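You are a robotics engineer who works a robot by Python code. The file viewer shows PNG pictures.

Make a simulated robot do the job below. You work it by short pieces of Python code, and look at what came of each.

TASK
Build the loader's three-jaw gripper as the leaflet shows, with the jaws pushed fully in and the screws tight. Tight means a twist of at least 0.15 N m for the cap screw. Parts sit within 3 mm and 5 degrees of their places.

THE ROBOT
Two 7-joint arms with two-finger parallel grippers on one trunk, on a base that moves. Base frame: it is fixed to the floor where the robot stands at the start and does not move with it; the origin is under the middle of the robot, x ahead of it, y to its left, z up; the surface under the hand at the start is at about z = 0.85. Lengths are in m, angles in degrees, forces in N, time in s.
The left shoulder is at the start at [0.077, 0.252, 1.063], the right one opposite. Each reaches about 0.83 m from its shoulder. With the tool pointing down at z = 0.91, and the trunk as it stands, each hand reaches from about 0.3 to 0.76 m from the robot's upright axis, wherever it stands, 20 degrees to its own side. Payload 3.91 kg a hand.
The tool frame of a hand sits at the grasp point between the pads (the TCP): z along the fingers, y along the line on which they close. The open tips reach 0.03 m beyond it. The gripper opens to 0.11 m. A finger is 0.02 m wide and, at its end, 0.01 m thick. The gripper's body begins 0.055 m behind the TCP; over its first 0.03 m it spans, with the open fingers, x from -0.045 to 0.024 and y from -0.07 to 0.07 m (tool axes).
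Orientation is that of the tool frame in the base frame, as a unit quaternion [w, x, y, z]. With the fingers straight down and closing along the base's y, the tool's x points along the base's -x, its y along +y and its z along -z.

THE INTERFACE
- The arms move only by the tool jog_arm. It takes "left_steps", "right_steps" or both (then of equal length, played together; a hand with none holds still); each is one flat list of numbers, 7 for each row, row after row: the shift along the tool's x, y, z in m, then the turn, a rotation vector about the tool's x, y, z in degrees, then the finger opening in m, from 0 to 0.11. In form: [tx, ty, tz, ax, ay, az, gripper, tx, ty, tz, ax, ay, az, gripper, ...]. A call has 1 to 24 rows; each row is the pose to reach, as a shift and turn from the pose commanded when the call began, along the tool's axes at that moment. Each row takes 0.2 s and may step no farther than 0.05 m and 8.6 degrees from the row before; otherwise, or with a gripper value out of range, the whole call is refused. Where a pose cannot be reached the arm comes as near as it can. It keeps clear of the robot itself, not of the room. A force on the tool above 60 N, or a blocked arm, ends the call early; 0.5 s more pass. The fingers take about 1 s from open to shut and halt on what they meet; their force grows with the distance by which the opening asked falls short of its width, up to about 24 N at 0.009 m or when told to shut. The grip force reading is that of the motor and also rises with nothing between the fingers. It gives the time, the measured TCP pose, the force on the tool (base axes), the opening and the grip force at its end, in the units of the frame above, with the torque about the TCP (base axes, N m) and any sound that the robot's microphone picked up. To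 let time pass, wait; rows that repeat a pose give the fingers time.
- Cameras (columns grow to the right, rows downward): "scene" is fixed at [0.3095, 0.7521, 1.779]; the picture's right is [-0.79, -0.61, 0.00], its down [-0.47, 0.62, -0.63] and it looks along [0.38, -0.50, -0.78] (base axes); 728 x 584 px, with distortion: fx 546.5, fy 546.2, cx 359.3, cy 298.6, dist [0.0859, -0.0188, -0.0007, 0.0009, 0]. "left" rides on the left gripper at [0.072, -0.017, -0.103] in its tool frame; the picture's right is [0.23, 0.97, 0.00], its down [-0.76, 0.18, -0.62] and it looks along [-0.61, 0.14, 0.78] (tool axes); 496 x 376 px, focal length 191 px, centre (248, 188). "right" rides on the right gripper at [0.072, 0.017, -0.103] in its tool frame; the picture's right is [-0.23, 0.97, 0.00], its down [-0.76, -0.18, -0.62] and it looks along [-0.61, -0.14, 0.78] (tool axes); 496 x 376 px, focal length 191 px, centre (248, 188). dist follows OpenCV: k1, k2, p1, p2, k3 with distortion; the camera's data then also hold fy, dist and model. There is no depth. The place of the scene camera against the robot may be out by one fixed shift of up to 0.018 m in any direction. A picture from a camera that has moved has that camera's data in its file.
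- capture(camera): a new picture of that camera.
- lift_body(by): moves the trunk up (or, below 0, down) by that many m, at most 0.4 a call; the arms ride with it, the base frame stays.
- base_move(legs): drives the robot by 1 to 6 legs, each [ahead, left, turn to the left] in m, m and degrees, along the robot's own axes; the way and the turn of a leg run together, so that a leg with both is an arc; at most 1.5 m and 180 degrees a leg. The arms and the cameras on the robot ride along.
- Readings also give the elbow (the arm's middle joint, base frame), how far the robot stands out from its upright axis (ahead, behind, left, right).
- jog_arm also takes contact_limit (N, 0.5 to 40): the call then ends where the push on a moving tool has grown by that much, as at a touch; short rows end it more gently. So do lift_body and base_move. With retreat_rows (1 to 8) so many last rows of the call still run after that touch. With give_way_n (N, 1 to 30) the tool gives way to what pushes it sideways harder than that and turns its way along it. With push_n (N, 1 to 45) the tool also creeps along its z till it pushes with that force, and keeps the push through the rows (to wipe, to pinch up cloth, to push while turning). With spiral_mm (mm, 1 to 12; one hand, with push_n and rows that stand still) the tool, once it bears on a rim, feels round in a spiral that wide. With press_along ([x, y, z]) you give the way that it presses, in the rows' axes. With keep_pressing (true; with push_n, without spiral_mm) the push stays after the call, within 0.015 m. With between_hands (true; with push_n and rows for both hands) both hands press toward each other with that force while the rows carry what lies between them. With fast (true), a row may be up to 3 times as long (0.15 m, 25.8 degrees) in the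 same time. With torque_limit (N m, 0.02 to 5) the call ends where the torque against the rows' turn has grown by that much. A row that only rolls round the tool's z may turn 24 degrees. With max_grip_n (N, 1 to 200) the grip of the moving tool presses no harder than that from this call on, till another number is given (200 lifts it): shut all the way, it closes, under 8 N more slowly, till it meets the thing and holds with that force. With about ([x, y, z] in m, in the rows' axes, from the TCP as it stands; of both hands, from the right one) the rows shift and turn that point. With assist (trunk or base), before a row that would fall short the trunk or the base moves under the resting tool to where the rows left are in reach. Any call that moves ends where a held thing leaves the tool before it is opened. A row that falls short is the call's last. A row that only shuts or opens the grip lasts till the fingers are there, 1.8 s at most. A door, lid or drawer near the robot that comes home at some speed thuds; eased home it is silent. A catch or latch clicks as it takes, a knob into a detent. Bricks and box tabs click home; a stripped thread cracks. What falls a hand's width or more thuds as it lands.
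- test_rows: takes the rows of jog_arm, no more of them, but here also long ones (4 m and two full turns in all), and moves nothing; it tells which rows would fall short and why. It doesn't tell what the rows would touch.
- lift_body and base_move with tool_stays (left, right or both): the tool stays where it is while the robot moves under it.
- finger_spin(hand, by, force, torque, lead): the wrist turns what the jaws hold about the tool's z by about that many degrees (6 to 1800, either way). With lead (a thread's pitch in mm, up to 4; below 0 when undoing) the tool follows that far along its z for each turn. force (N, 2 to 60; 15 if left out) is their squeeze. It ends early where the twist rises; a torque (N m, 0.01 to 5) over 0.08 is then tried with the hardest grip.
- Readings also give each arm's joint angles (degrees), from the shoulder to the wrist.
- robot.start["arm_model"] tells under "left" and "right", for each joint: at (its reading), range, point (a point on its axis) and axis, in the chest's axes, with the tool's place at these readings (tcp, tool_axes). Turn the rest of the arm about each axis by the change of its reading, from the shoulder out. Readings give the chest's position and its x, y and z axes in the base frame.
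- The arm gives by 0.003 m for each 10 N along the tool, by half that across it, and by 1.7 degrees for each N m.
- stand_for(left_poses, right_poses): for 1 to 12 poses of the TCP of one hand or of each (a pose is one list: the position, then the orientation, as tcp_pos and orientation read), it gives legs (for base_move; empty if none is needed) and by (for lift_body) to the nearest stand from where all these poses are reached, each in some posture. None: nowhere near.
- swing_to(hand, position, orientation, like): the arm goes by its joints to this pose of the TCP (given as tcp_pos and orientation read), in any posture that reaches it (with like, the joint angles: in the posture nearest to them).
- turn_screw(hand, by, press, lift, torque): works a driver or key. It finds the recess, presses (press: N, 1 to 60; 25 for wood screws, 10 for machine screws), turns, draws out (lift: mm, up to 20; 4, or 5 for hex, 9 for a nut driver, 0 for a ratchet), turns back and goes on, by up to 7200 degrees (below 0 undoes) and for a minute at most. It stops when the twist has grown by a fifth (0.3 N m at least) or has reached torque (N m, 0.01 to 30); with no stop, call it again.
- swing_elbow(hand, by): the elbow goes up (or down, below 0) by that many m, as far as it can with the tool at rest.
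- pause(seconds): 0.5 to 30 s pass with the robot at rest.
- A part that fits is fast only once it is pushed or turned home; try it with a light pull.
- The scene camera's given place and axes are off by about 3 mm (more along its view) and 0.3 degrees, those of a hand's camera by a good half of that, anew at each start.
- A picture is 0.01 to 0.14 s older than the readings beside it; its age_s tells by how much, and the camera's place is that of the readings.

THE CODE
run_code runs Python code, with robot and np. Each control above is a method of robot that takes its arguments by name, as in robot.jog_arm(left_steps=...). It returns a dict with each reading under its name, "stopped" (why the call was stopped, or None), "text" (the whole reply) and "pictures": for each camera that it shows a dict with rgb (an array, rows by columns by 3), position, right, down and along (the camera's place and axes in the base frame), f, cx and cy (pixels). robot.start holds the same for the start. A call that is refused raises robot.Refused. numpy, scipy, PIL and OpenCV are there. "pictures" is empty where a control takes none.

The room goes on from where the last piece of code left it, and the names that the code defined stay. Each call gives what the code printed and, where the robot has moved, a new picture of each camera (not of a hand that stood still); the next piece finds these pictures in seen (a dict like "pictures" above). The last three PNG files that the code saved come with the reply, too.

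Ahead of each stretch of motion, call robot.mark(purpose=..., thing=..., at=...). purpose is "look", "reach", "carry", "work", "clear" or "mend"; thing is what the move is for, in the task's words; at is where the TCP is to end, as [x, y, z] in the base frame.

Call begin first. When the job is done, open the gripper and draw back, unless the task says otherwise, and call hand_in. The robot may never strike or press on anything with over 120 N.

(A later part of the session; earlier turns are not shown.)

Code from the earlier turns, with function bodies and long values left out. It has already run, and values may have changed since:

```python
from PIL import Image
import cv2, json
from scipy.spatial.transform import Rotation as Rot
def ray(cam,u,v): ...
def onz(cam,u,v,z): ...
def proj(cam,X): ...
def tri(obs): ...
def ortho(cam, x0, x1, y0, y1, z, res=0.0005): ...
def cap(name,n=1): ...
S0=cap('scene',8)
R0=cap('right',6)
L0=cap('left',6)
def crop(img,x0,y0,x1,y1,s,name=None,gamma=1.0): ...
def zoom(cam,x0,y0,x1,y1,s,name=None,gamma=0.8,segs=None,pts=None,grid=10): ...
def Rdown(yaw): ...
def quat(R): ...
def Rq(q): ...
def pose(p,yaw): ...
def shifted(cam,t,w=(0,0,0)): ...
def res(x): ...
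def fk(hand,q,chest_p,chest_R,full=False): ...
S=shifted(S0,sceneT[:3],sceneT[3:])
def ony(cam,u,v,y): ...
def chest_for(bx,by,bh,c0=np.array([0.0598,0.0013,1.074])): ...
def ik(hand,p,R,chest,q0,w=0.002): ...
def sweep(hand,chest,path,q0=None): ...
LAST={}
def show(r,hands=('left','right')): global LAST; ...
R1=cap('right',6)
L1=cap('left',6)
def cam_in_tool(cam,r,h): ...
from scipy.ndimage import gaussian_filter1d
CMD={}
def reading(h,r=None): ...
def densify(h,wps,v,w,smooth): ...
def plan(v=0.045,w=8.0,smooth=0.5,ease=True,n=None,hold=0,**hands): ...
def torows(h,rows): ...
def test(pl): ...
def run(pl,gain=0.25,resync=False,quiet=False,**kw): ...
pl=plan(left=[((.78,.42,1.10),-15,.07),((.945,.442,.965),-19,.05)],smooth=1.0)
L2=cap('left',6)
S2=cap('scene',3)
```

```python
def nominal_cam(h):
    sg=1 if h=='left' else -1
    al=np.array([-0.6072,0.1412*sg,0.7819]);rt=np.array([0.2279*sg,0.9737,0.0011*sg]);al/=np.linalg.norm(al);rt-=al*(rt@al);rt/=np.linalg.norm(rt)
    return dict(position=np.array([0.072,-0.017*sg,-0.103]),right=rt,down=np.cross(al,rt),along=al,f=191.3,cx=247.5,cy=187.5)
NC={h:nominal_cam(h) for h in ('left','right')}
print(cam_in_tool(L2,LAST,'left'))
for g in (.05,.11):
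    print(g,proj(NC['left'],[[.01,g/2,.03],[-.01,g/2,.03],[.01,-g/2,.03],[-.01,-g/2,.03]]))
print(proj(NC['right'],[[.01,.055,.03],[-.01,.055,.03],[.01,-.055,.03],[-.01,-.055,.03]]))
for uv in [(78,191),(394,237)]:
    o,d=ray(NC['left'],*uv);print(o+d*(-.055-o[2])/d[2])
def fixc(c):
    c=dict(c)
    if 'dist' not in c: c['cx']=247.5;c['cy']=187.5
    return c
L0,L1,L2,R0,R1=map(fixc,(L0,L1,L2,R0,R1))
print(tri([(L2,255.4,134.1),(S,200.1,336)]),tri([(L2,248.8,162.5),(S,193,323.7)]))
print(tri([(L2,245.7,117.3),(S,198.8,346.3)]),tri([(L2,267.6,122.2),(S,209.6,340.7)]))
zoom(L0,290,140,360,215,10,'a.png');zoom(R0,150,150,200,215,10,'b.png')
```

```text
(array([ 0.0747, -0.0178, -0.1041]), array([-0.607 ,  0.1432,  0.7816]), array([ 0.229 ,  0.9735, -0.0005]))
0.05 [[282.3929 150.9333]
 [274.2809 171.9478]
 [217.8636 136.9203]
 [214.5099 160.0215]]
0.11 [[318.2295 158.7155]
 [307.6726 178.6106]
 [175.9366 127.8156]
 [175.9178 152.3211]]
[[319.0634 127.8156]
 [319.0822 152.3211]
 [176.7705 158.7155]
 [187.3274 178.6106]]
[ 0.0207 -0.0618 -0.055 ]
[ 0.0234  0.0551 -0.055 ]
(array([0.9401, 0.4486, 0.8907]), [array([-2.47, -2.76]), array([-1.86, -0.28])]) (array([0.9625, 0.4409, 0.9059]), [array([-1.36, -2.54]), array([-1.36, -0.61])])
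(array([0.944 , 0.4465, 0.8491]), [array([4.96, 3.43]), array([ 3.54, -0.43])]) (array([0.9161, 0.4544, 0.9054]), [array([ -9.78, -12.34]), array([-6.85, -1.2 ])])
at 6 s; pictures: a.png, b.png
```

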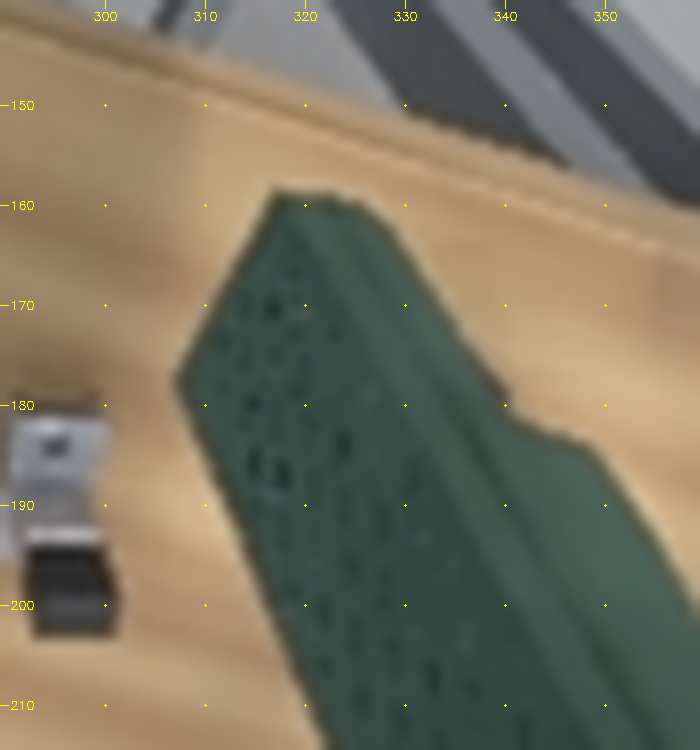

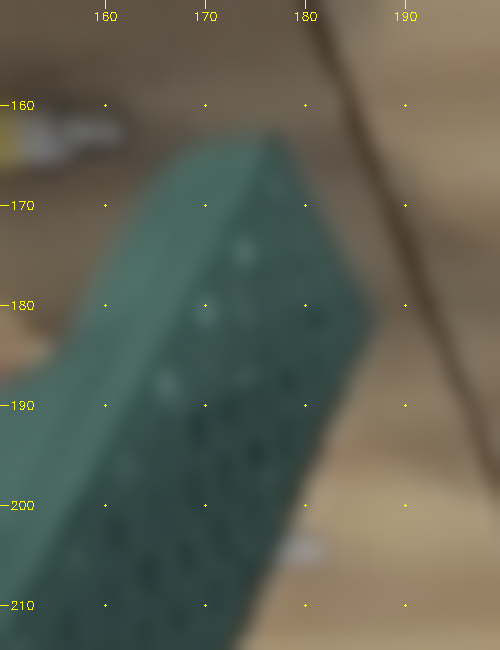

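```python
lib = r'''
from scipy.ndimage import map_coordinates
from scipy.sparse import lil_matrix
PAR={};PRI={}
def defp(name,val,sig):
    PAR[name]=float(val);PRI[name]=(float(val),float(sig))
def defv(name,vals,sigs):
    for i,(v,s_) in enumerate(zip(vals,np.broadcast_to(sigs,len(vals)))): defp(f'{name}{i}',v,s_)
def getv(P_,name,n): return np.array([P_[f'{name}{i}'] for i in range(n)])
def rv2R(w):
    a=np.sqrt(w@w)
    if a<1e-12: return np.eye(3)
    k=w/a;K=np.array([[0,-k[2],k[1]],[k[2],0,-k[0]],[-k[1],k[0],0]]);return np.eye(3)+np.sin(a)*K+(1-np.cos(a))*K@K
def Rz_(a): c,s_=np.cos(a),np.sin(a); return np.array([[c,-s_,0],[s_,c,0],[0,0,1.]])
def camtool(P_,h):
    c=NC[h];R=rv2R(getv(P_,h+'_w',3))
    return dict(position=c['position']+getv(P_,h+'_t',3),right=R@c['right'],down=R@c['down'],along=R@c['along'],f=c['f']*(1+P_[h+'_f']),cx=c['cx'],cy=c['cy'])
VIEWS={}
def addview(name,cam,h,r=None,sig=0.0006,cmd=None):
    V=dict(h=h,rgbf=cam.get('rgbf',cam['rgb'].astype(np.float32)),rgb=cam['rgb'],cam=cam)
    if h!='scene':
        c=NC[h];Rc=np.stack([cam['right'],cam['down'],cam['along']],1)@np.stack([c['right'],c['down'],c['along']],1).T
        U,_,Vt=np.linalg.svd(Rc);Rc=U@Vt
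        pc=np.array(cam['position'])-Rc@c['position']
        p,R=reading(h,r); V['gap']=(r or LAST)[h+'_finger_gap']
        V['p']=(pc+p)/2;V['R']=Rot.from_matrix([Rc,R]).mean().as_matrix()
        V['cmd']=[np.copy(a) for a in CMD[h][:2]]
        defv(name+'_t',[0,0,0],sig);defv(name+'_w',[0,0,0],0.0012)
    VIEWS[name]=V; return V
def toolpose(P_,name):
    V=VIEWS[name]; return V['p']+getv(P_,name+'_t',3),rv2R(getv(P_,name+'_w',3))@V['R']
def viewcam(P_,name):
    V=VIEWS[name]
    if V['h']=='scene':
        c=dict(V['cam']);R=rv2R(getv(P_,'sc_w',3));c['position']=np.array(c['position'])+getv(P_,'sc_t',3)
        for a in ('right','down','along'): c[a]=R@np.array(c[a])
    else:
        c=camtool(P_,V['h']);p,R=toolpose(P_,name);c['position']=p+R@c['position']
        for a in ('right','down','along'): c[a]=R@c[a]
    c['rgbf']=V['rgbf'];c['rgb']=V['rgb']; return c
def seg(a,b,n=8,m=0.1):
    t=np.linspace(m,1-m,n)[:,None];return np.array(a)*(1-t)+np.array(b)*t
def circ(c,r,n=12,a0=0,a1=None):
    t=np.linspace(a0,a0+2*np.pi,n,endpoint=False) if a1 is None else np.linspace(a0,a1,n)
    return np.array(c)+r*np.stack([np.cos(t),np.sin(t),0*t],1)
def sil(c,r,z0,z1,eye,n=6):
    d=eye[:2]-c[:2];D=np.hypot(*d)
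    a=np.arctan2(d[1],d[0]);b=np.arccos(min(r/max(D,1e-6),1.0))
    return [seg([c[0]+r*np.cos(a+s_*b),c[1]+r*np.sin(a+s_*b),z0],[c[0]+r*np.cos(a+s_*b),c[1]+r*np.sin(a+s_*b),z1],n) for s_ in (1,-1)]
MODELS={}   # kind -> (curves(P,eye)->dict, inside(P,X))
OBJ={}      # name -> (kind, posefn(P,view)->(p,R))
def objcurves(P_,o,view,cam):
    kind,pf=OBJ[o];p,R=pf(P_,view)
    return {k:p+c@R.T for k,c in MODELS[kind][0](P_,R.T@(cam['position']-p),view).items()}
def visible(P_,X,view,cam,objs):
    d=cam['position']-X;d/=np.linalg.norm(d,axis=1)[:,None]
    ts=np.concatenate([np.arange(0.0012,0.01,0.0008),np.arange(0.01,0.11,0.002)])
    Y=(X[:,None,:]+d[:,None,:]*ts[None,:,None]).reshape(-1,3);hit=np.zeros(len(Y),bool)
    for o in objs:
        kind,pf=OBJ[o];p,R=pf(P_,view);hit|=MODELS[kind][1](P_,(Y-p)@R,view)
    return ~hit.reshape(len(X),-1).any(1)
def handmask(h,uv):
    u=uv[:,0] if h=='left' else 495-uv[:,0];v=uv[:,1]-(0 if h=='left' else 4)
    return v<np.maximum(189+(u-78)*0.1456,189+(78-u)*1.0)-1
USE={}  # (view,obj) -> dict(skip=[...], only=[...], occ=[...])
MEAS={}
def measure(view,o,rng=2.5,thr=7):
    u_=USE[(view,o)];cam=viewcam(PAR,view);V=VIEWS[view];cv_=objcurves(PAR,o,view,cam);img=V['rgbf'];out={}
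    occ=list(u_.get('occ',[]))+[o]+(['fing'] if V['h']!='scene' and o!='fing' else [])
    for k,X in cv_.items():
        if any(k.startswith(s_) for s_ in u_.get('skip',[])) or ('only' in u_ and not any(k.startswith(s_) for s_ in u_['only'])): continue
        uv=proj(cam,X);T=np.gradient(uv,axis=0)
        if k.endswith('O'): T=np.roll(uv,-1,0)-np.roll(uv,1,0)
        ln=np.linalg.norm(T,axis=1);T/=ln[:,None]+1e-9;N=np.stack([-T[:,1],T[:,0]],1)
        ok=visible(PAR,X,view,cam,occ)&(uv[:,0]>3)&(uv[:,1]>3)&(uv[:,0]<img.shape[1]-4)&(uv[:,1]<img.shape[0]-4)&(ln>0.15)&((X-cam['position'])@cam['along']>0.02)
        if V['h']!='scene': ok&=handmask(V['h'],uv)
        if 'mask' in u_: ok&=u_['mask'](uv)
        if not ok.any(): continue
        idx=np.where(ok)[0];ts=np.arange(-rng-.75,rng+.76,.25);tt=np.array([-.7,0,.7]) if not k.endswith('O') else np.array([-.3,0,.3])
        Q=uv[idx,None,None,:]+N[idx,None,None,:]*ts[None,:,None,None]+T[idx,None,None,:]*tt[None,None,:,None]
        pr=np.stack([map_coordinates(img[...,c],[Q[...,1],Q[...,0]],order=1) for c in range(3)],-1).mean(2)
        G=np.linalg.norm(pr[:,4:]-pr[:,:-4],axis=2)/np.sqrt(3);tg=ts[2:-2]
        G=gaussian_filter1d(G,1.0,axis=1,mode='nearest')
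        I=[];M=[];Wt=[]
        for j in range(len(idx)):
            g=G[j];pk=np.where((g[1:-1]>=g[:-2])&(g[1:-1]>g[2:])&(g[1:-1]>thr))[0]+1
            if not len(pk): continue
            b=pk[np.argmax(np.sqrt(g[pk])*np.exp(-.5*(tg[pk]/(rng*.7))**2))]
            t=tg[b]+.25*.5*(g[b-1]-g[b+1])/(g[b-1]-2*g[b]+g[b+1]-1e-9)
            I.append(idx[j]);M.append(uv[idx[j]]+N[idx[j]]*t);Wt.append(min(1,g[b]/20)*min(1,np.sqrt(ln[idx[j]]/(2 if k.endswith('O') else 1)/1.5)))
        if I: out[k]=(np.array(I),np.array(M),N[I],np.array(Wt))
    MEAS[(view,o)]=out
PTS=[]  # (view,obj,fn(P)->local point,uv,sigma)
class Track(dict):
    def __init__(s,d): super().__init__(d); s.used=set()
    def __getitem__(s,k): s.used.add(k); return dict.__getitem__(s,k)
def blockres(P_,key):
    view,o=key;cam=viewcam(P_,view);cv_=objcurves(P_,o,view,cam);r=[np.zeros(0)]
    m=MEAS.get(key,{})
    if m:
        X=np.vstack([cv_[k][v[0]] for k,v in m.items()]);M=np.vstack([v[1] for v in m.values()]);N=np.vstack([v[2] for v in m.values()]);W=np.concatenate([v[3] for v in m.values()])
        r.append(((proj(cam,X)-M)*N).sum(1)*W/0.4)
    for (vw,ob,fn,uv,sg) in PTS:
        if (vw,ob)==key:
            p,R=OBJ[o][1](P_,view);r.append((proj(cam,p+R@np.array(fn(P_)))[0]-uv)/sg)
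    return np.concatenate(r)
COV={}
def fit(keys=None,free=None,rngs=(3,2,1.5),verbose=True):
    keys=list(USE) if keys is None else keys
    for rng in rngs:
        for k in keys: measure(*k,rng=rng)
        deps={}
        for k in keys:
            T=Track(PAR);blockres(T,k);deps[k]=[n for n in T.used if (free is None or any(n.startswith(f) for f in free)) and PRI[n][1]>0]
        names=sorted(set(sum(deps.values(),[])));ix={n:i for i,n in enumerate(names)}
        for it in range(2):
            sg=np.array([PRI[n][1] for n in names]);A=np.diag(1/sg**2);b=np.array([(PRI[n][0]-PAR[n]) for n in names])/sg**2;st={}
            for k in keys:
                r0=blockres(PAR,k)
                if not len(r0): continue
                J=np.zeros((len(r0),len(deps[k])))
                for j,n in enumerate(deps[k]):
                    v=PAR[n];PAR[n]=v+1e-6;J[:,j]=(blockres(PAR,k)-r0)/1e-6;PAR[n]=v
                w=1/(1+(r0/(rng*.7))**2);ii=[ix[n] for n in deps[k]]
                A[np.ix_(ii,ii)]+=J.T@(J*w[:,None]);b[ii]-=J.T@(w*r0);st[k]=(len(r0),round(float(np.median(np.abs(r0))*.4),2))
            d=np.linalg.solve(A,b)
            for n in names: PAR[n]+=d[ix[n]]
    C=np.linalg.inv(A)
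    for n in names: COV[n]=np.sqrt(C[ix[n],ix[n]])
    if verbose: print({f'{a}/{b_}':v for (a,b_),v in st.items()})
def rep(*pre):
    for p_ in pre:
        print(' '.join(f"{n}={(np.degrees(PAR[n]) if (n.endswith('th') or '_w' in n and n[-1].isdigit()) else PAR[n]*1000):.2f}({(np.degrees(COV.get(n,0)) if (n.endswith('th') or '_w' in n and n[-1].isdigit()) else COV.get(n,0)*1000):.2f})" for n in PAR if n.startswith(p_)))
def overlay(view,objs,name=None,s=None,pad=8,gamma=.7,box=None,dots=True,size=900):
    cam=viewcam(PAR,view);pts=[]
    for o in objs:
        for k,X in objcurves(PAR,o,view,cam).items():
            v=visible(PAR,X,view,cam,list(set(objs+USE.get((view,o),{}).get('occ',[]))));pts.append(X[v])
    uv=proj(cam,np.vstack(pts))
    H_,W_=cam['rgb'].shape[:2]
    if box is None: box=[max(0,int(uv[:,0].min()-pad)),max(0,int(uv[:,1].min()-pad)),min(W_,int(uv[:,0].max()+pad)),min(H_,int(uv[:,1].max()+pad))]
    s=s or max(2,min(16,int(size/max(box[2]-box[0],box[3]-box[1]))))
    c=zoom(cam,*box,s,None,gamma)
    if dots:
        for p in uv:
            if np.abs(p).max()<2000: cv2.circle(c,(int(((p[0]-box[0]+.5)*s-.5)*16),int(((p[1]-box[1]+.5)*s-.5)*16)),26,(255,0,255),-1,cv2.LINE_AA,4)
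    if name: Image.fromarray(c).save(name)
    return c
def sheet(ims,name):
    H_=max(i.shape[0] for i in ims);Image.fromarray(np.hstack([np.pad(i,((0,H_-i.shape[0]),(0,4),(0,0))) for i in ims])).save(name)
'''
exec(lib)
for h in ('left','right'):
    defv(h+'_t',[0,0,0],.002);defv(h+'_w',[0,0,0],.003);defp(h+'_f',0,0.002)
defv('sc_t',[0,0,0],.008);defv('sc_w',[0,0,0],.005)
PAR['left_t1']=.003;PAR['right_t0']=.0018;PAR['right_t2']=.0015
# gripper fingers
defp('g_off',.0017,.001);defp('g_hw',.01,.0005);defp('g_tip',.03,.0003);defp('g_sl',0,.02)
def fing_curves(P_,eye,view):
    g=VIEWS[view]['gap']/2+P_['g_off'];w=P_['g_hw'];t=P_['g_tip'];o={};w2=w+P_['g_sl']*.04
    sg=1 if VIEWS[view]['h']=='left' else -1
    for s_,n in ((sg,'far'),(-sg,'near')):
        o[n+'tip']=seg([w,s_*g,t],[-w,s_*g,t],8,.15);o[n+'back']=seg([-w,s_*g,t],[-w2,s_*g,t-.04],12,.08)
        o[n+'end']=seg([w,s_*g,t],[w,s_*(g+.004),t],3,.3)
    return o
def fing_inside(P_,X,view):
    g=VIEWS[view]['gap']/2+P_['g_off'];ay=np.abs(X[:,1]);z=X[:,2]
    th=np.where(z>.008,.011,.02)
    return (np.abs(X[:,0])<P_['g_hw']+np.where(z>.008,-.0002,0))&(z<P_['g_tip'])&(ay>g+.0002)&(ay<g+th)&(z>-.06)
MODELS['fing']=(fing_curves,fing_inside);OBJ['fing']=('fing',lambda P_,v:toolpose(P_,v))
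# body
defp('zt',.857,.005)
defp('b_x',.611,.01);defp('b_y',-.009,.01);defp('b_th',np.radians(174.7),.03);defp('b_H',.086,.01);defp('b_R',.063,.005);defp('b_sw',.0175,.003);defp('b_r0',.016,.003);defp('b_d',.015,.004)
defp('b_ph',.075,.003);defp('b_pt',.004,.001);defp('b_pinH',.038,.005);defp('b_pinR',.004,.001);defp('b_SW',.025,.001);defp('b_hf',.006,.001)
def body_curves(P_,eye,view):
    H=P_['b_H'];R=P_['b_R'];w=P_['b_sw']/2;r0=P_['b_r0'];o={};a=np.arcsin(w/R);ph=P_['b_ph'];pt=P_['b_pt'];zf=H-P_['b_d']
    for i in range(3):
        Q=Rz_(i*2*np.pi/3);t=i*2*np.pi/3
        o[f'rim{i}']=circ([0,0,H],R,24,t+a+.04,t+2*np.pi/3-a-.04)
        for s_ in (1,-1): o[f'slot{i}{s_}']=seg([r0,s_*w,H],[R,s_*w,H],12)@Q.T
        o[f'end{i}']=seg([r0,-w,H],[r0,w,H],5,.2)@Q.T
        o[f'floor{i}']=circ([0,0,zf],R,6,t-a*.8,t+a*.8)
    o['footO']=circ([0,0,pt],R,48)
    for j,c in enumerate(sil(np.zeros(3),R,pt,H,eye,10)): o[f'sil{j}']=c
    for i in range(4):
        Q=Rz_(i*np.pi/2);o[f'plate{i}']=seg([ph,-ph,pt],[ph,ph,pt],20,.04)@Q.T
        if (Q.T@eye)[0]>ph: o[f'plate{i}']=seg([ph,-ph,0],[ph,ph,0],20,.04)@Q.T
    o['pinO']=circ([0,0,H+P_['b_pinH']],P_['b_pinR'],10)
    return o
def body_inside(P_,X,view):
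    H=P_['b_H'];r=np.hypot(X[:,0],X[:,1]);z=X[:,2];ins=(r<P_['b_R']-.0002)&(z<H-.0002)&(z>0);zf=H-P_['b_d']
    for i in range(3):
        Y=X@Rz_(i*2*np.pi/3);ins&=~((Y[:,0]>P_['b_r0'])&(z>zf-.0002)&((np.abs(Y[:,1])<P_['b_sw']/2+.0002)|((z<zf+P_['b_hf'])&(np.abs(Y[:,1])<P_['b_SW']/2))))
    return ins|((r<P_['b_pinR']+.002)&(z<H+P_['b_pinH']-.004)&(z>0))
MODELS['body']=(body_curves,body_inside);OBJ['body']=('body',lambda P_,v:(np.array([P_['b_x'],P_['b_y'],P_['zt']]),Rz_(P_['b_th'])))
# jaw: origin under the screw hole, x to the nose
defp('j_tail',.009,.003);defp('j_nose',.043,.003);defp('j_w',.016,.002);defp('j_W',.024,.002);defp('j_H',.02,.003);defp('j_hf',.005,.0015);defp('j_hr',.0035,.001);defp('j_px',.033,.003);defp('j_pr',.003,.001);defp('j_ph',.005,.002);defp('j_tl',.008,.0);defp('j_ti',.001,.001)
def jaw_curves(P_,eye,view):
    t=-P_['j_tail'];n=P_['j_nose'];w=P_['j_w']/2;W=P_['j_W']/2;H=P_['j_H'];hf=P_['j_hf'];n0=n-P_['j_tl'];ti=P_['j_ti'];o={}
    for s_ in (1,-1):
        o[f'top{s_}']=seg([t,s_*w,H],[n0,s_*w,H],12,.06)
        o[f'fl{s_}']=seg([t,s_*W,0 if eye[1]*s_>W else hf],[n0,s_*W,0 if eye[1]*s_>W else hf],12,.06)
    o['tailtop']=seg([t,-w,H],[t,w,H],6,.15);o['nosetop']=seg([n,-w+ti,H],[n,w-ti,H],6,.2)
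    o['tailbot']=seg([t,-W,0],[t,W,0],8,.12);o['nosebot']=seg([n,-W+ti,0],[n,W-ti,0],8,.2)
    o['holeO']=circ([0,0,H],P_['j_hr'],12);o['pinO']=circ([P_['j_px'],0,H+P_['j_ph']],P_['j_pr'],12)
    return o
def jaw_inside(P_,X,view):
    e=.0002;ay=np.abs(X[:,1]);z=X[:,2]
    return ((X[:,0]>-P_['j_tail']+e)&(X[:,0]<P_['j_nose']-e)&(z>e)&(((z<P_['j_H']-e)&(ay<P_['j_w']/2-e))|((z<P_['j_hf']-e)&(ay<P_['j_W']/2-e))))|((np.hypot(X[:,0]-P_['j_px'],X[:,1])<P_['j_pr']-e)&(z<P_['j_H']+P_['j_ph']-e)&(z>0))
MODELS['jaw']=(jaw_curves,jaw_inside)
def ontable(n,kind,x,y,th):
    defp(n+'_x',x,.02);defp(n+'_y',y,.02);defp(n+'_th',np.radians(th),.2)
    OBJ[n]=(kind,lambda P_,v,n=n:(np.array([P_[n+'_x'],P_[n+'_y'],P_['zt']]),Rz_(P_[n+'_th'])))
ontable('jA','jaw',.948,.442,-19);ontable('jB','jaw',.4935,.399,57);ontable('jC','jaw',.817,-.237,-102)
rb=dict(robot.start); r1={'left_tcp_pos':[0.6031,0.1579,1.1763],'left_orientation':[0.0,0.086,0.996,0.0],'right_tcp_pos':[0.6085,-0.1606,1.1805],'right_orientation':[-0.001,0.087,0.996,0.0],'left_finger_gap':.1099,'right_finger_gap':.1098}
addview('S0',S0,'scene');addview('L0',L0,'left',rb);addview('R0',R0,'right',rb);addview('L1',L1,'left',r1);addview('R1',R1,'right',r1);addview('L2',L2,'left',LAST)
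hole=lambda P_:[0,0,P_['j_H']];pin=lambda P_:[P_['j_px'],0,P_['j_H']+P_['j_ph']]
PTS+=[('L2','jA',hole,(255.4,134.1),.4),('L2','jA',pin,(248.8,162.5),.4),('S0','jA',hole,(200.1,336),.5),('S0','jA',pin,(193,323.7),.5),('L1','jB',hole,(403.3,17.8),.4),('L1','jB',pin,(415.6,33.2),.4),('S0','jB',hole,(398.1,450.5),.4),('S0','jB',pin,(380.8,455.4),.4),('S0','jC',pin,(445.7,181.8),.5)]
for v in ('L0','R0','L1','R1','L2'): USE[(v,'fing')]=dict()
for v in ('S0','L0','R0','L1','R1'): USE[(v,'body')]=dict(skip=['pin'] if v in('L0','R0') else [])
for k in [('L2','jA'),('S0','jA'),('L1','jB'),('S0','jB')]: USE[k]=dict()
USE[('S0','jC')]=dict(mask=lambda uv:uv[:,0]>438.5+(uv[:,1]-190)*.3)
import time;t0=time.time()
fit(rngs=(4,3,2,1.5));print(time.time()-t0)
rep('left','right','sc_','g_','zt','b_','j_','jA','jB','jC','L0','L1','L2','R0','R1')
sheet([overlay('L1',['body'],size=700),overlay('R1',['body'],size=700)],'a.png')
sheet([overlay('L2',['jA'],size=700),overlay('L1',['jB'],size=700),overlay('S0',['jB'],size=500)],'b.png')
sheet([overlay('L2',['fing'],size=700),overlay('S0',['body'],size=700)],'c.png')
```

```text
{'L0/fing': (43, 0.08), 'R0/fing': (40, 0.06), 'L1/fing': (43, 0.09), 'R1/fing': (31, 0.14), 'L2/fing': (45, 0.12), 'S0/body': (254, 0.13), 'L0/body': (119, 0.17), 'R0/body': (131, 0.26), 'L1/body': (232, 0.11), 'R1/body': (206, 0.12), 'L2/jA': (33, 0.18), 'S0/jA': (96, 0.09), 'L1/jB': (85, 0.14), 'S0/jB': (82, 0.09), 'S0/jC': (45, 0.06)}
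2.7582969665527344
left_t0=-1.44(0.29) left_t1=3.58(0.19) left_t2=2.33(0.49) left_w0=0.02(0.07) left_w1=-0.04(0.09) left_w2=0.17(0.06) left_f=0.08(1.74)
right_t0=1.76(0.31) right_t1=-0.87(0.26) right_t2=1.36(0.52) right_w0=-0.13(0.08) right_w1=0.21(0.10) right_w2=-0.12(0.08) right_f=-1.06(1.77)
sc_t0=2.36(2.13) sc_t1=2.95(2.13) sc_t2=1.77(1.96) sc_w0=-0.04(0.11) sc_w1=0.15(0.11) sc_w2=0.02(0.07)
g_off=0.88(0.10) g_hw=9.66(0.09) g_tip=29.91(0.29) g_sl=-3.85(5.34)
zt=854.99(0.82)
b_x=612.28(0.54) b_y=-6.27(0.39) b_th=174.57(0.08) b_H=88.11(0.40) b_R=63.70(0.10) b_sw=17.18(0.10) b_r0=15.91(0.14) b_d=14.06(0.42) b_ph=73.58(0.19) b_pt=5.97(0.60) b_pinH=36.49(0.36) b_pinR=4.95(0.13) b_SW=25.00(0.00) b_hf=6.00(0.00)
j_tail=8.97(0.23) j_nose=43.13(0.27) j_w=17.32(0.15) j_W=24.88(0.30) j_H=19.04(0.37) j_hf=5.27(1.18) j_hr=3.67(0.13) j_px=32.44(0.30) j_pr=2.62(0.15) j_ph=5.16(0.39) j_tl=8.00(0.00) j_ti=1.00(1.00)
jA_x=950.26(0.76) jA_y=444.49(0.60) jA_th=-18.95(0.45)
jB_x=496.86(0.62) jB_y=400.11(0.65) jB_th=57.62(0.30)
jC_x=819.71(1.12) jC_y=-229.92(1.39) jC_th=-103.15(1.85)
L0_t0=0.66(0.52) L0_t1=-0.17(0.48) L0_t2=0.34(0.53) L0_w0=-0.02(0.06) L0_w1=-0.05(0.06) L0_w2=0.01(0.06)
L1_t0=-0.38(0.43) L1_t1=-1.31(0.42) L1_t2=-0.26(0.45) L1_w0=-0.05(0.06) L1_w1=0.05(0.06) L1_w2=-0.05(0.06)
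L2_t0=0.19(0.55) L2_t1=0.90(0.55) L2_t2=-0.04(0.58) L2_w0=0.02(0.07) L2_w1=-0.00(0.07) L2_w2=0.00(0.07)
R0_t0=0.17(0.51) R0_t1=0.12(0.48) R0_t2=0.14(0.52) R0_w0=0.00(0.06) R0_w1=-0.03(0.06) R0_w2=-0.01(0.06)
R1_t0=-0.66(0.45) R1_t1=0.43(0.45) R1_t2=-0.15(0.46) R1_w0=0.03(0.06) R1_w1=0.05(0.06) R1_w2=0.01(0.06)
at 6 s; pictures: a.png, b.png, c.png
```

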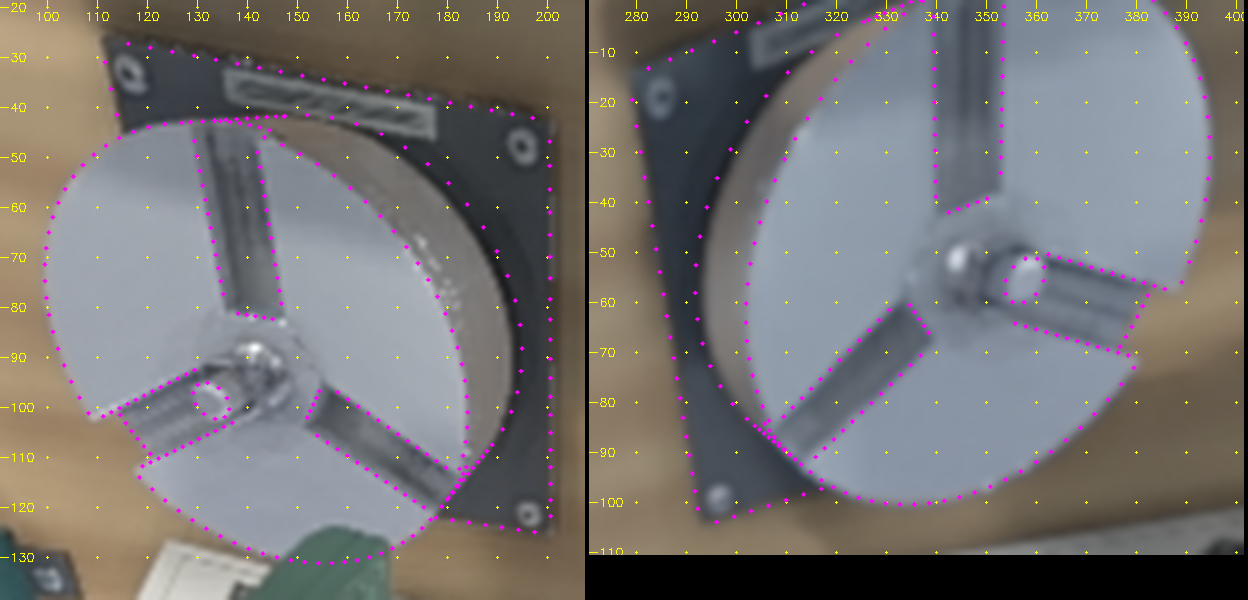

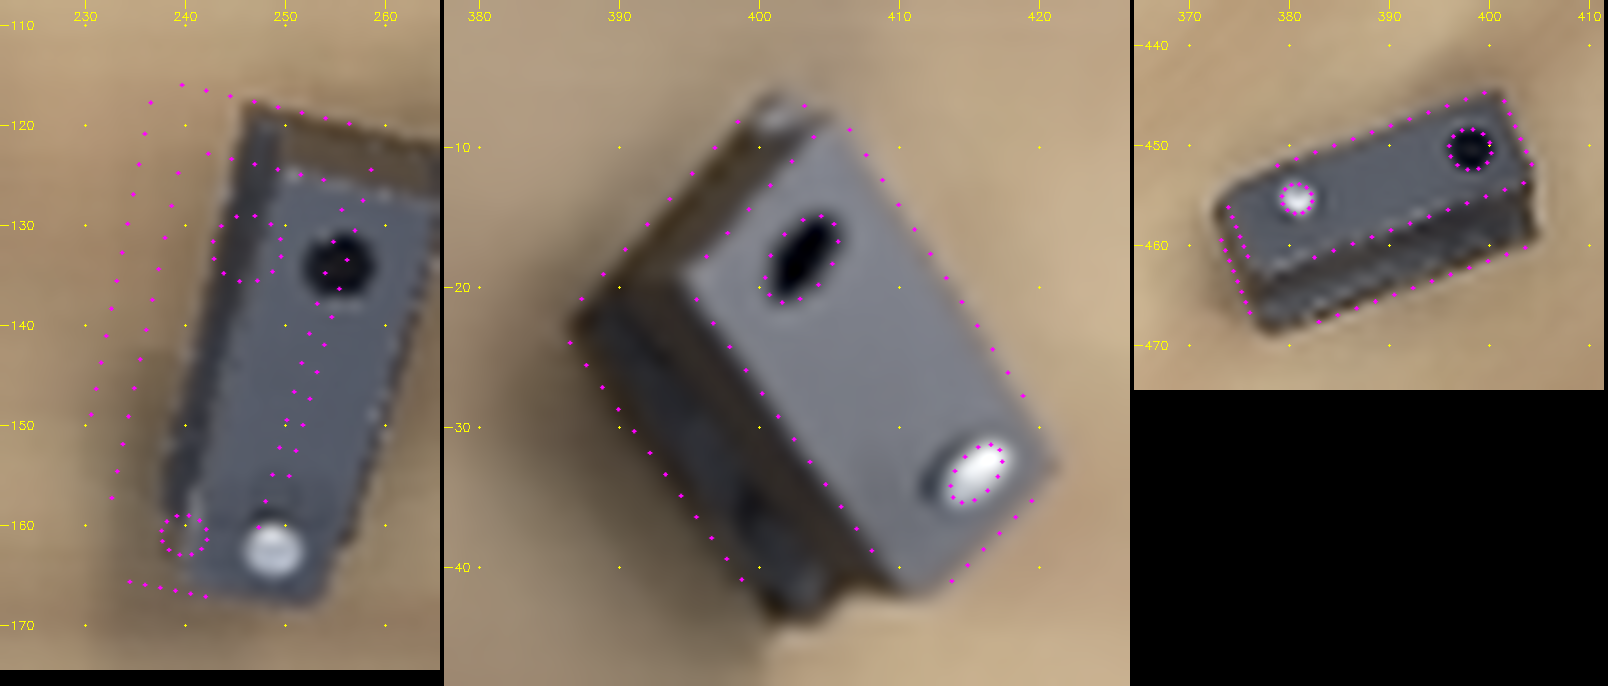

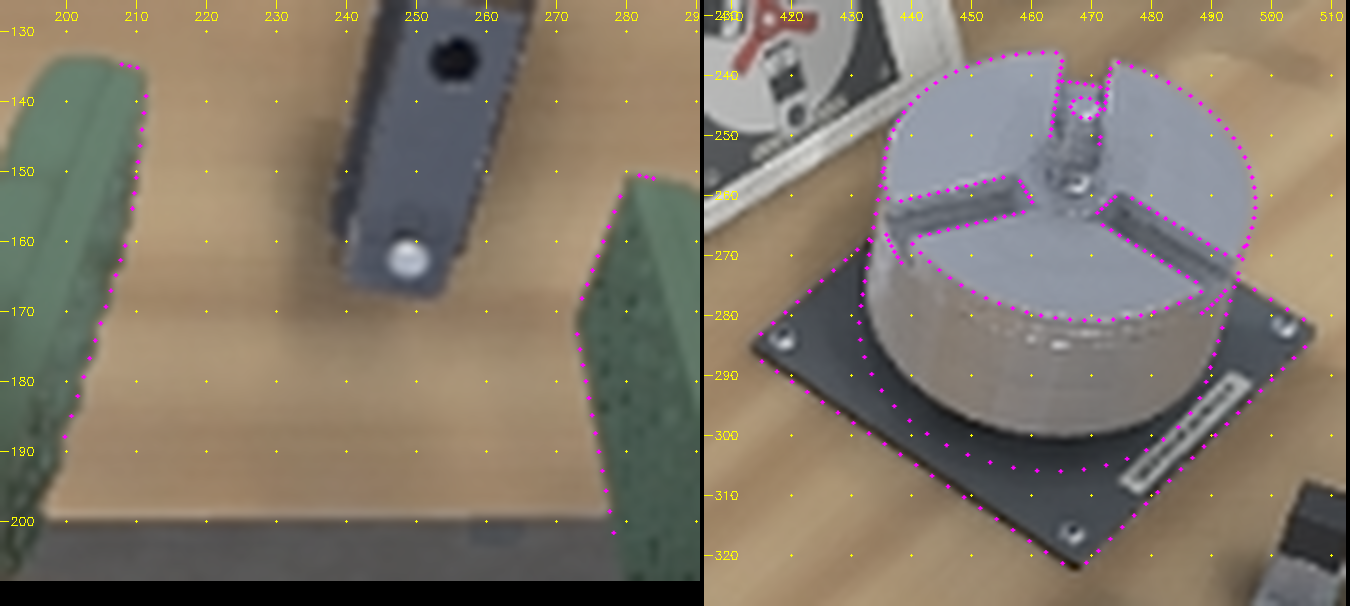

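```python
defp('b_zb',.02,.005)
_bc=body_curves
def body_curves2(P_,eye,view):
    o=_bc(P_,eye,view);R=P_['b_R']
    o['footO']=circ([0,0,P_['b_zb']],R,48)
    for j,c in enumerate(sil(np.zeros(3),R,P_['b_zb'],P_['b_H'],eye,10)): o[f'sil{j}']=c
    return o
MODELS['body']=(body_curves2,body_inside)
c=viewcam(PAR,'L2');a=onz(c,255.4,134.1,.874);print(a,onz(viewcam(PAR,'S0'),200.1,336,.874))
PAR['jA_x'],PAR['jA_y']=a[:2]
keys=[k for k in USE if k!=('S0','jA')]
fit(keys,rngs=(3,2,1.5))
rep('left','right','sc_','g_','zt','b_','j_','jA','jB','jC','L0','L1','L2','R0','R1')
sheet([overlay('L2',['jA'],size=700),overlay('S0',['jA'],size=700),overlay('S0',['body'],size=700)],'b.png')
```

```text
[0.9531 0.454  0.874 ] [0.9505 0.4444 0.874 ]
{'L0/fing': (44, 0.09), 'R0/fing': (40, 0.05), 'L1/fing': (43, 0.08), 'R1/fing': (31, 0.13), 'L2/fing': (45, 0.13), 'S0/body': (270, 0.12), 'L0/body': (126, 0.11), 'R0/body': (138, 0.23), 'L1/body': (244, 0.12), 'R1/body': (212, 0.14), 'L2/jA': (96, 0.14), 'L1/jB': (85, 0.15), 'S0/jB': (82, 0.1), 'S0/jC': (45, 0.05)}
left_t0=-1.62(0.29) left_t1=3.18(0.21) left_t2=2.43(0.49) left_w0=-0.09(0.07) left_w1=-0.00(0.09) left_w2=0.07(0.06) left_f=0.11(1.73)
right_t0=1.82(0.31) right_t1=-0.85(0.26) right_t2=1.46(0.52) right_w0=-0.12(0.08) right_w1=0.17(0.10) right_w2=-0.11(0.08) right_f=-0.52(1.76)
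sc_t0=-1.10(2.33) sc_t1=8.89(2.48) sc_t2=10.86(2.59) sc_w0=0.12(0.12) sc_w1=0.17(0.12) sc_w2=0.16(0.08)
g_off=0.86(0.10) g_hw=9.64(0.09) g_tip=29.91(0.29) g_sl=-2.61(5.34)
zt=851.27(1.07)
b_x=613.65(0.63) b_y=-5.69(0.42) b_th=174.63(0.09) b_H=89.51(0.44) b_R=64.20(0.14) b_sw=17.30(0.10) b_r0=16.03(0.14) b_d=14.29(0.43) b_ph=74.13(0.23) b_pt=6.26(0.65) b_pinH=36.88(0.37) b_pinR=4.99(0.13) b_SW=25.00(0.00) b_hf=6.00(0.00) b_zb=25.89(0.47)
j_tail=8.99(0.20) j_nose=43.65(0.27) j_w=17.59(0.16) j_W=25.10(0.28) j_H=19.04(0.38) j_hf=4.98(1.07) j_hr=3.72(0.10) j_px=32.85(0.29) j_pr=2.84(0.12) j_ph=5.29(0.39) j_tl=8.00(0.00) j_ti=1.00(1.00)
jA_x=954.53(0.79) jA_y=453.21(0.63) jA_th=-18.21(0.34)
jB_x=496.29(0.75) jB_y=404.43(1.07) jB_th=57.74(0.30)
jC_x=823.85(1.39) jC_y=-230.72(1.40) jC_th=-103.21(1.83)
L0_t0=0.36(0.52) L0_t1=0.03(0.49) L0_t2=0.10(0.53) L0_w0=-0.01(0.06) L0_w1=-0.02(0.06) L0_w2=0.02(0.06)
L1_t0=-0.06(0.47) L1_t1=-0.31(0.48) L1_t2=0.20(0.44) L1_w0=-0.02(0.06) L1_w1=0.03(0.06) L1_w2=-0.01(0.06)
L2_t0=-0.01(0.60) L2_t1=-0.01(0.60) L2_t2=-0.13(0.54) L2_w0=-0.00(0.07) L2_w1=0.01(0.07) L2_w2=-0.00(0.07)
R0_t0=-0.09(0.52) R0_t1=-0.07(0.49) R0_t2=-0.14(0.52) R0_w0=-0.02(0.06) R0_w1=-0.00(0.06) R0_w2=-0.01(0.06)
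R1_t0=-0.22(0.47) R1_t1=0.27(0.46) R1_t2=-0.00(0.45) R1_w0=0.04(0.06) R1_w1=0.01(0.06) R1_w2=0.02(0.06)
at 6 s; pictures: b.png
```

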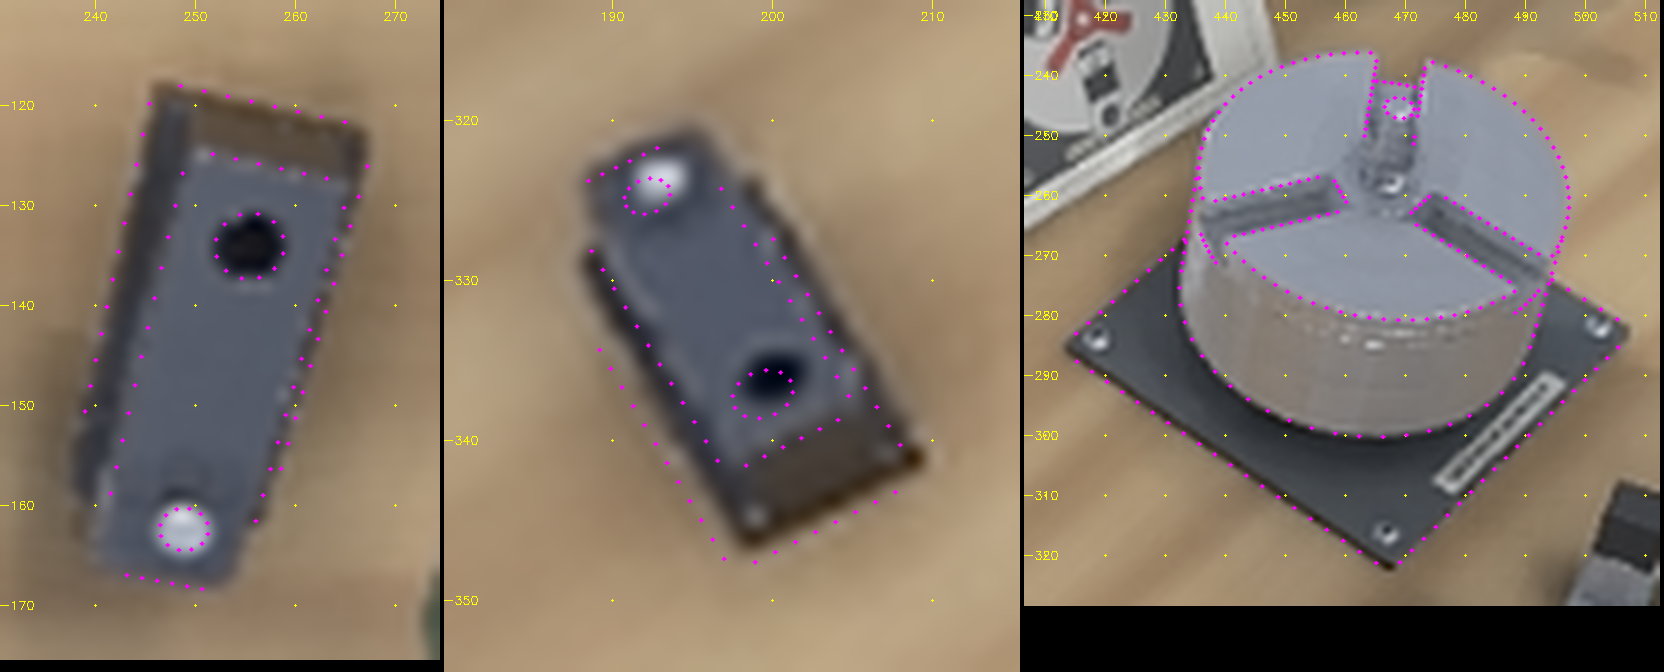

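```python
fit(rngs=(2,1.5),verbose=False)
rep('left','right','sc_','zt','b_','j_','jA','jB','jC','L2')
def opose(o,v=None): return OBJ[o][1](PAR,v)
def cmd_offset(view):
    # commanded minus true (fitted) place of the tool at that view
    p,R=toolpose(PAR,view);c=VIEWS[view]['cmd']
    return c[0]-p, Rot.from_matrix(c[1]@R.T).as_rotvec()
def sync(view):
    h=VIEWS[view]['h'];p,R=toolpose(PAR,view);print('sync mm',np.round((p-CMD[h][0])*1000,2),'deg',np.round(np.degrees(Rot.from_matrix(R@CMD[h][1].T).as_rotvec()),2));CMD[h][0]=p;CMD[h][1]=R
sync('L2')
p,R=opose('jA');yawA=np.degrees(PAR['jA_th'])
g=p+R@np.array([0.001,0,0.03+0.010]);print(g,yawA)
pl=plan(left=[(g+[0,0,.035],yawA,.036),(g,yawA,.036)],v=.03,smooth=.3)
robot.mark(purpose='reach',thing='jaw',at=list(map(float,g)))
r=run(pl)
```

```text
left_t0=-1.73(0.29) left_t1=2.99(0.19) left_t2=2.43(0.49) left_w0=-0.15(0.06) left_w1=0.04(0.09) left_w2=0.02(0.06) left_f=0.22(1.73)
right_t0=1.80(0.31) right_t1=-0.89(0.25) right_t2=1.46(0.52) right_w0=-0.11(0.08) right_w1=0.17(0.10) right_w2=-0.14(0.08) right_f=-0.55(1.76)
sc_t0=-1.29(2.17) sc_t1=10.99(2.13) sc_t2=12.11(1.93) sc_w0=0.09(0.11) sc_w1=0.26(0.11) sc_w2=0.24(0.07)
zt=850.37(0.79)
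b_x=613.90(0.54) b_y=-5.38(0.39) b_th=174.69(0.08) b_H=89.63(0.39) b_R=64.32(0.10) b_sw=17.33(0.10) b_r0=16.06(0.14) b_d=14.34(0.42) b_ph=74.34(0.19) b_pt=6.13(0.64) b_pinH=36.99(0.36) b_pinR=5.00(0.13) b_SW=25.00(0.00) b_hf=6.00(0.00) b_zb=25.83(0.46)
j_tail=9.06(0.19) j_nose=43.82(0.24) j_w=17.73(0.15) j_W=25.10(0.24) j_H=19.12(0.34) j_hf=5.66(1.01) j_hr=3.74(0.10) j_px=32.93(0.27) j_pr=2.84(0.12) j_ph=5.40(0.38) j_tl=8.00(0.00) j_ti=1.00(1.00)
jA_x=955.12(0.74) jA_y=452.85(0.58) jA_th=-18.29(0.29)
jB_x=495.65(0.61) jB_y=405.60(0.64) jB_th=57.82(0.30)
jC_x=824.67(1.13) jC_y=-230.27(1.36) jC_th=-103.18(1.82)
L2_t0=0.18(0.55) L2_t1=-0.38(0.54) L2_t2=0.00(0.53) L2_w0=-0.01(0.07) L2_w1=0.00(0.07) L2_w2=-0.01(0.07)
sync mm [-2.56  0.72  1.69] deg [-0.02  0.17 -0.06]
[0.9561 0.4525 0.8904] -18.29488706353913
left rows 5 read-cmd mm [ 2.1  0.2 -1.2] deg [ 0.06 -0.36 -0.01]
t 7.1 stopped None base [0.245, 0.0746, -9.9]
left [0.9582, 0.4527, 0.8892] yaw -18.30 z [ 0.0062  0.001  -1.    ] F [0.6, -0.5, 0.2] T [0.03, 0.0, 0.01] gap 0.0363 0.0 q [128.5, 46.6, -99.4, 48.9, 96.3, -88.7, -6.5]
["left joints allow a turn about the tool's z of: [160.0, -180.0]"]
at 7 s; pictures: scene, left
```

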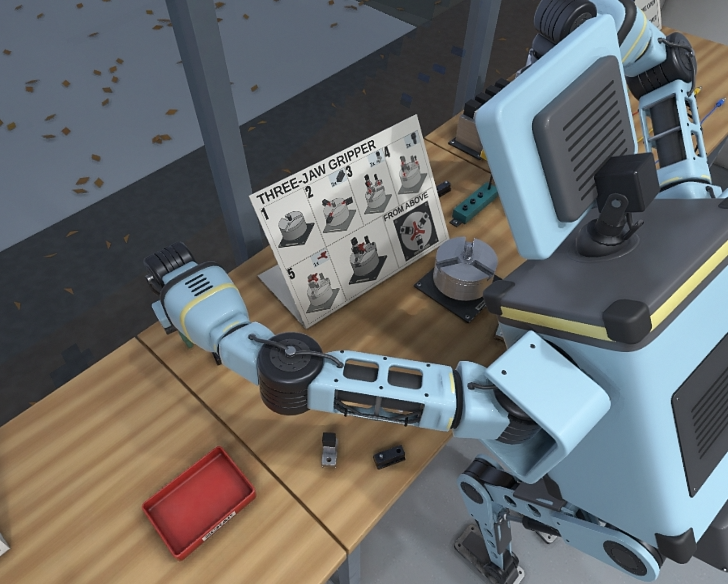

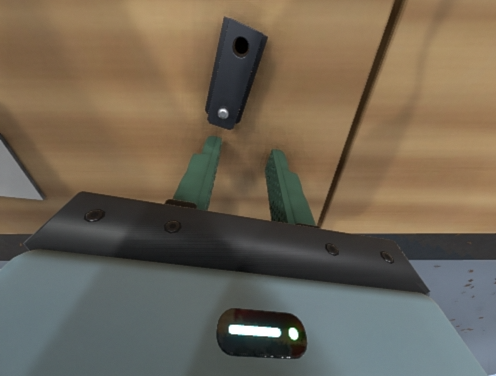

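```python
print(LAST['text'])
L3=fixc(cap('left',4));S3=cap('scene',3);addview('L3',L3,'left');addview('S3',S3,'scene')
c=viewcam(PAR,'L3')
print(c['position'],L3['position'])
print('hole',onz(c,240.5,46,.8695),'pin',onz(c,223,113.5,.875))
zoom(L3,160,0,320,215,5,'l.png',0.7)
zoom(viewcam(PAR,'S3'),130,270,290,400,7,'s.png',0.6,pts=[opose('jA')[0],c['position'],onz(c,240.5,46,.8695)])
```

```text
t: 7.1
left_tcp_pos: [0.9582, 0.4527, 0.8892]
left_orientation: [0.003, 0.159, 0.987, 0.001]
left_wrist_force: [0.6, -0.5, 0.2]
left_wrist_torque: [0.03, 0.0, 0.01]
left_finger_gap: 0.0363
left_finger_force: 0.0
left_joint angles: [128.5, 46.6, -99.4, 48.9, 96.3, -88.7, -6.5]
left_elbow: [0.6481, 0.4888, 1.0818]
right_tcp_pos: [0.6081, -0.1606, 1.1808]
right_orientation: [-0.001, 0.087, 0.996, 0.0]
right_wrist_force: [0.4, 0.2, 0.1]
right_wrist_torque: [0.02, -0.02, -0.03]
right_finger_gap: 0.1098
right_finger_force: 0.1
right_joint angles: [155.9, 36.8, -75.7, 101.3, -53.6, 115.5, -103.5]
right_elbow: [0.4811, -0.3967, 1.221]
left joints allow a turn about the tool's z of: [160.0, -180.0]
trunk travel left (down, up): [-0.326, 0.188]
robot x, y, heading: [0.245, 0.0746, -9.9]
stands out: [0.683, 0.312, 0.553, 0.5]
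chest position: [0.3066, 0.0661, 1.0703]
chest axes: [[0.8316, -0.1449, -0.5361], [0.1717, 0.9851, 0.0], [0.5281, -0.092, 0.8441]]
[0.8862 0.4625 0.9896] [0.8833 0.4614 0.9923]
hole [0.8909 0.4589 0.8695] pin [0.9214 0.4452 0.875 ]
at 7 s; pictures: l.png, s.png
```

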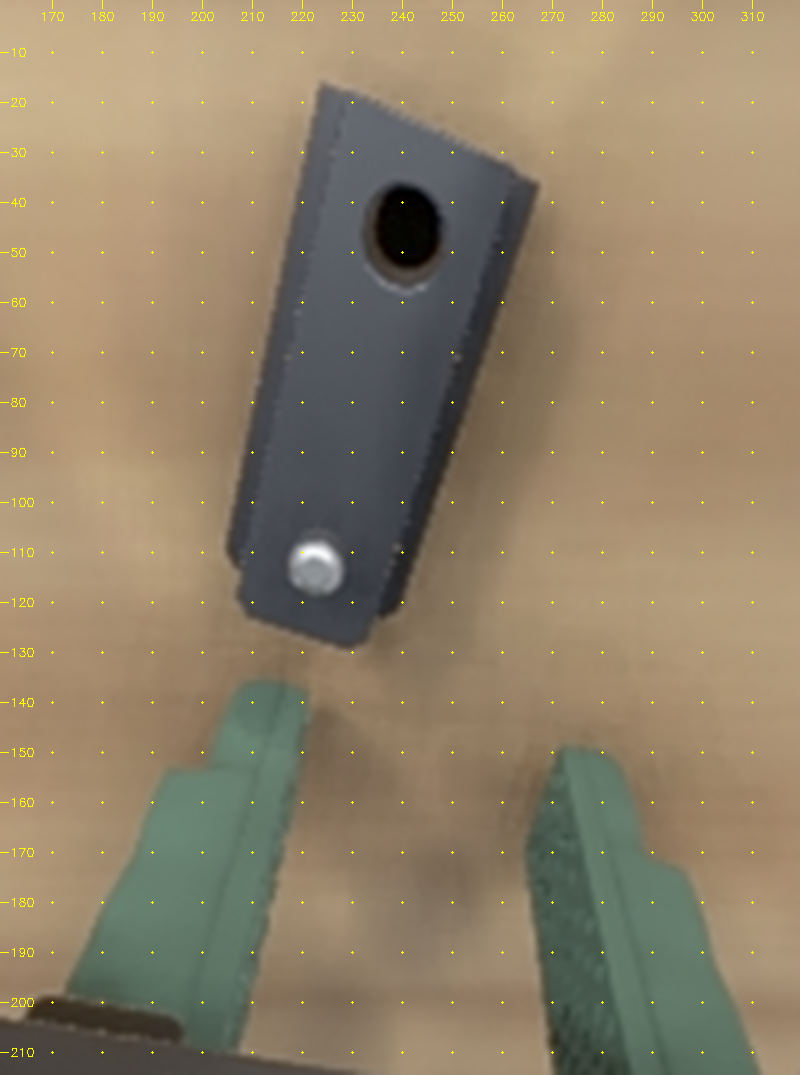

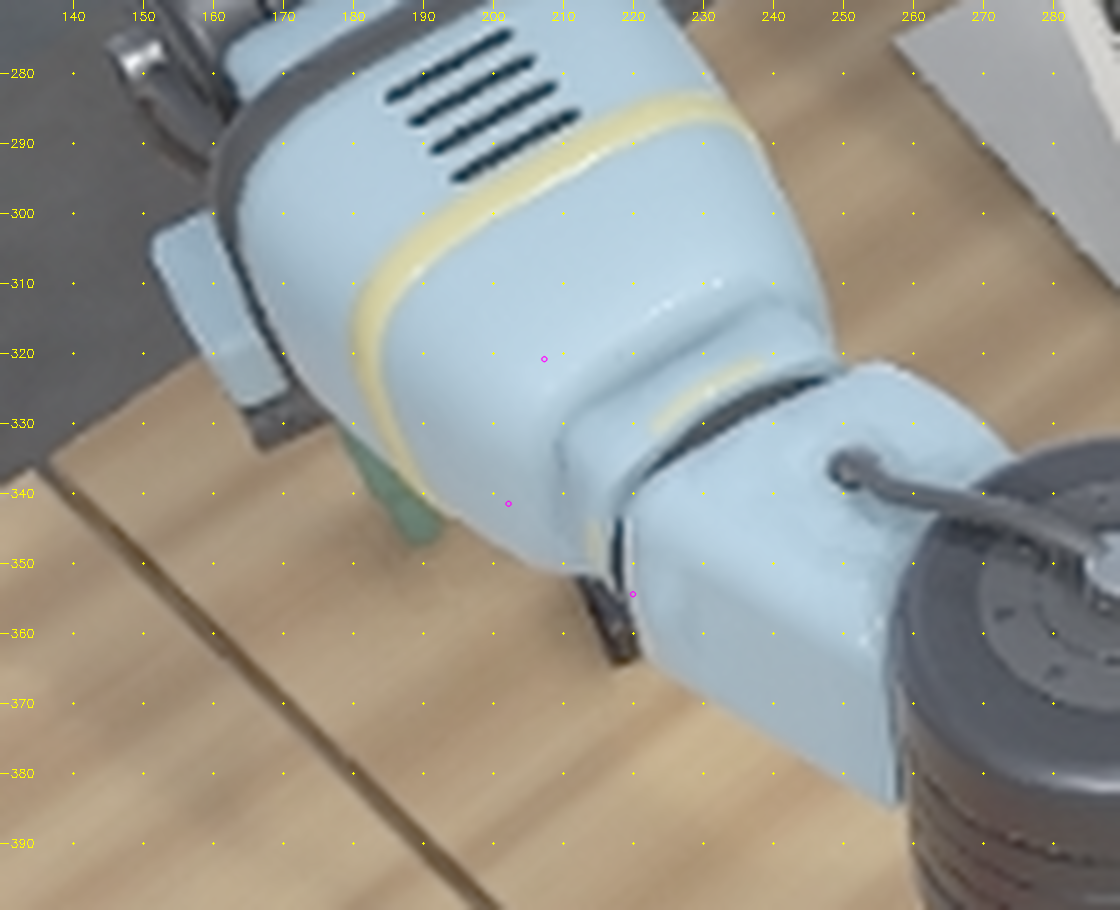

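```python
ontable('jA2','jaw',.8909,.4589,-24.2)
USE[('L3','jA2')]=dict(skip=['hole']);USE[('L3','fing')]=dict()
PTS+=[('L3','jA2',hole,(240.3,46.3),.8),('L3','jA2',pin,(222.7,113.3),.5)]
fit(rngs=(3,2,1.5),verbose=False)
rep('left','zt','j_','jA2','L3')
sheet([overlay('L3',['jA2'],size=1100,gamma=.55),overlay('L3',['jA2'],size=1100,gamma=.45,dots=False)],'a.png')
sync('L3')
```

```text
left_t0=-2.06(0.27) left_t1=2.99(0.18) left_t2=2.97(0.45) left_w0=-0.17(0.06) left_w1=0.05(0.09) left_w2=0.02(0.06) left_f=0.32(1.66)
zt=849.45(0.69)
j_tail=9.01(0.17) j_nose=43.72(0.21) j_w=17.74(0.13) j_W=25.15(0.20) j_H=19.21(0.33) j_hf=5.35(1.00) j_hr=3.74(0.10) j_px=33.18(0.24) j_pr=2.91(0.07) j_ph=5.29(0.38) j_tl=8.00(0.00) j_ti=1.00(1.00)
jA2_x=891.68(0.64) jA2_y=458.69(0.62) jA2_th=-24.69(0.19)
L3_t0=-0.00(0.60) L3_t1=0.00(0.60) L3_t2=0.22(0.45) L3_w0=0.00(0.07) L3_w1=-0.00(0.07) L3_w2=0.00(0.07)
sync mm [ 1.27  1.18 -0.41] deg [ 0.05 -0.25 -0.09]
at 7 s; pictures: a.png
```

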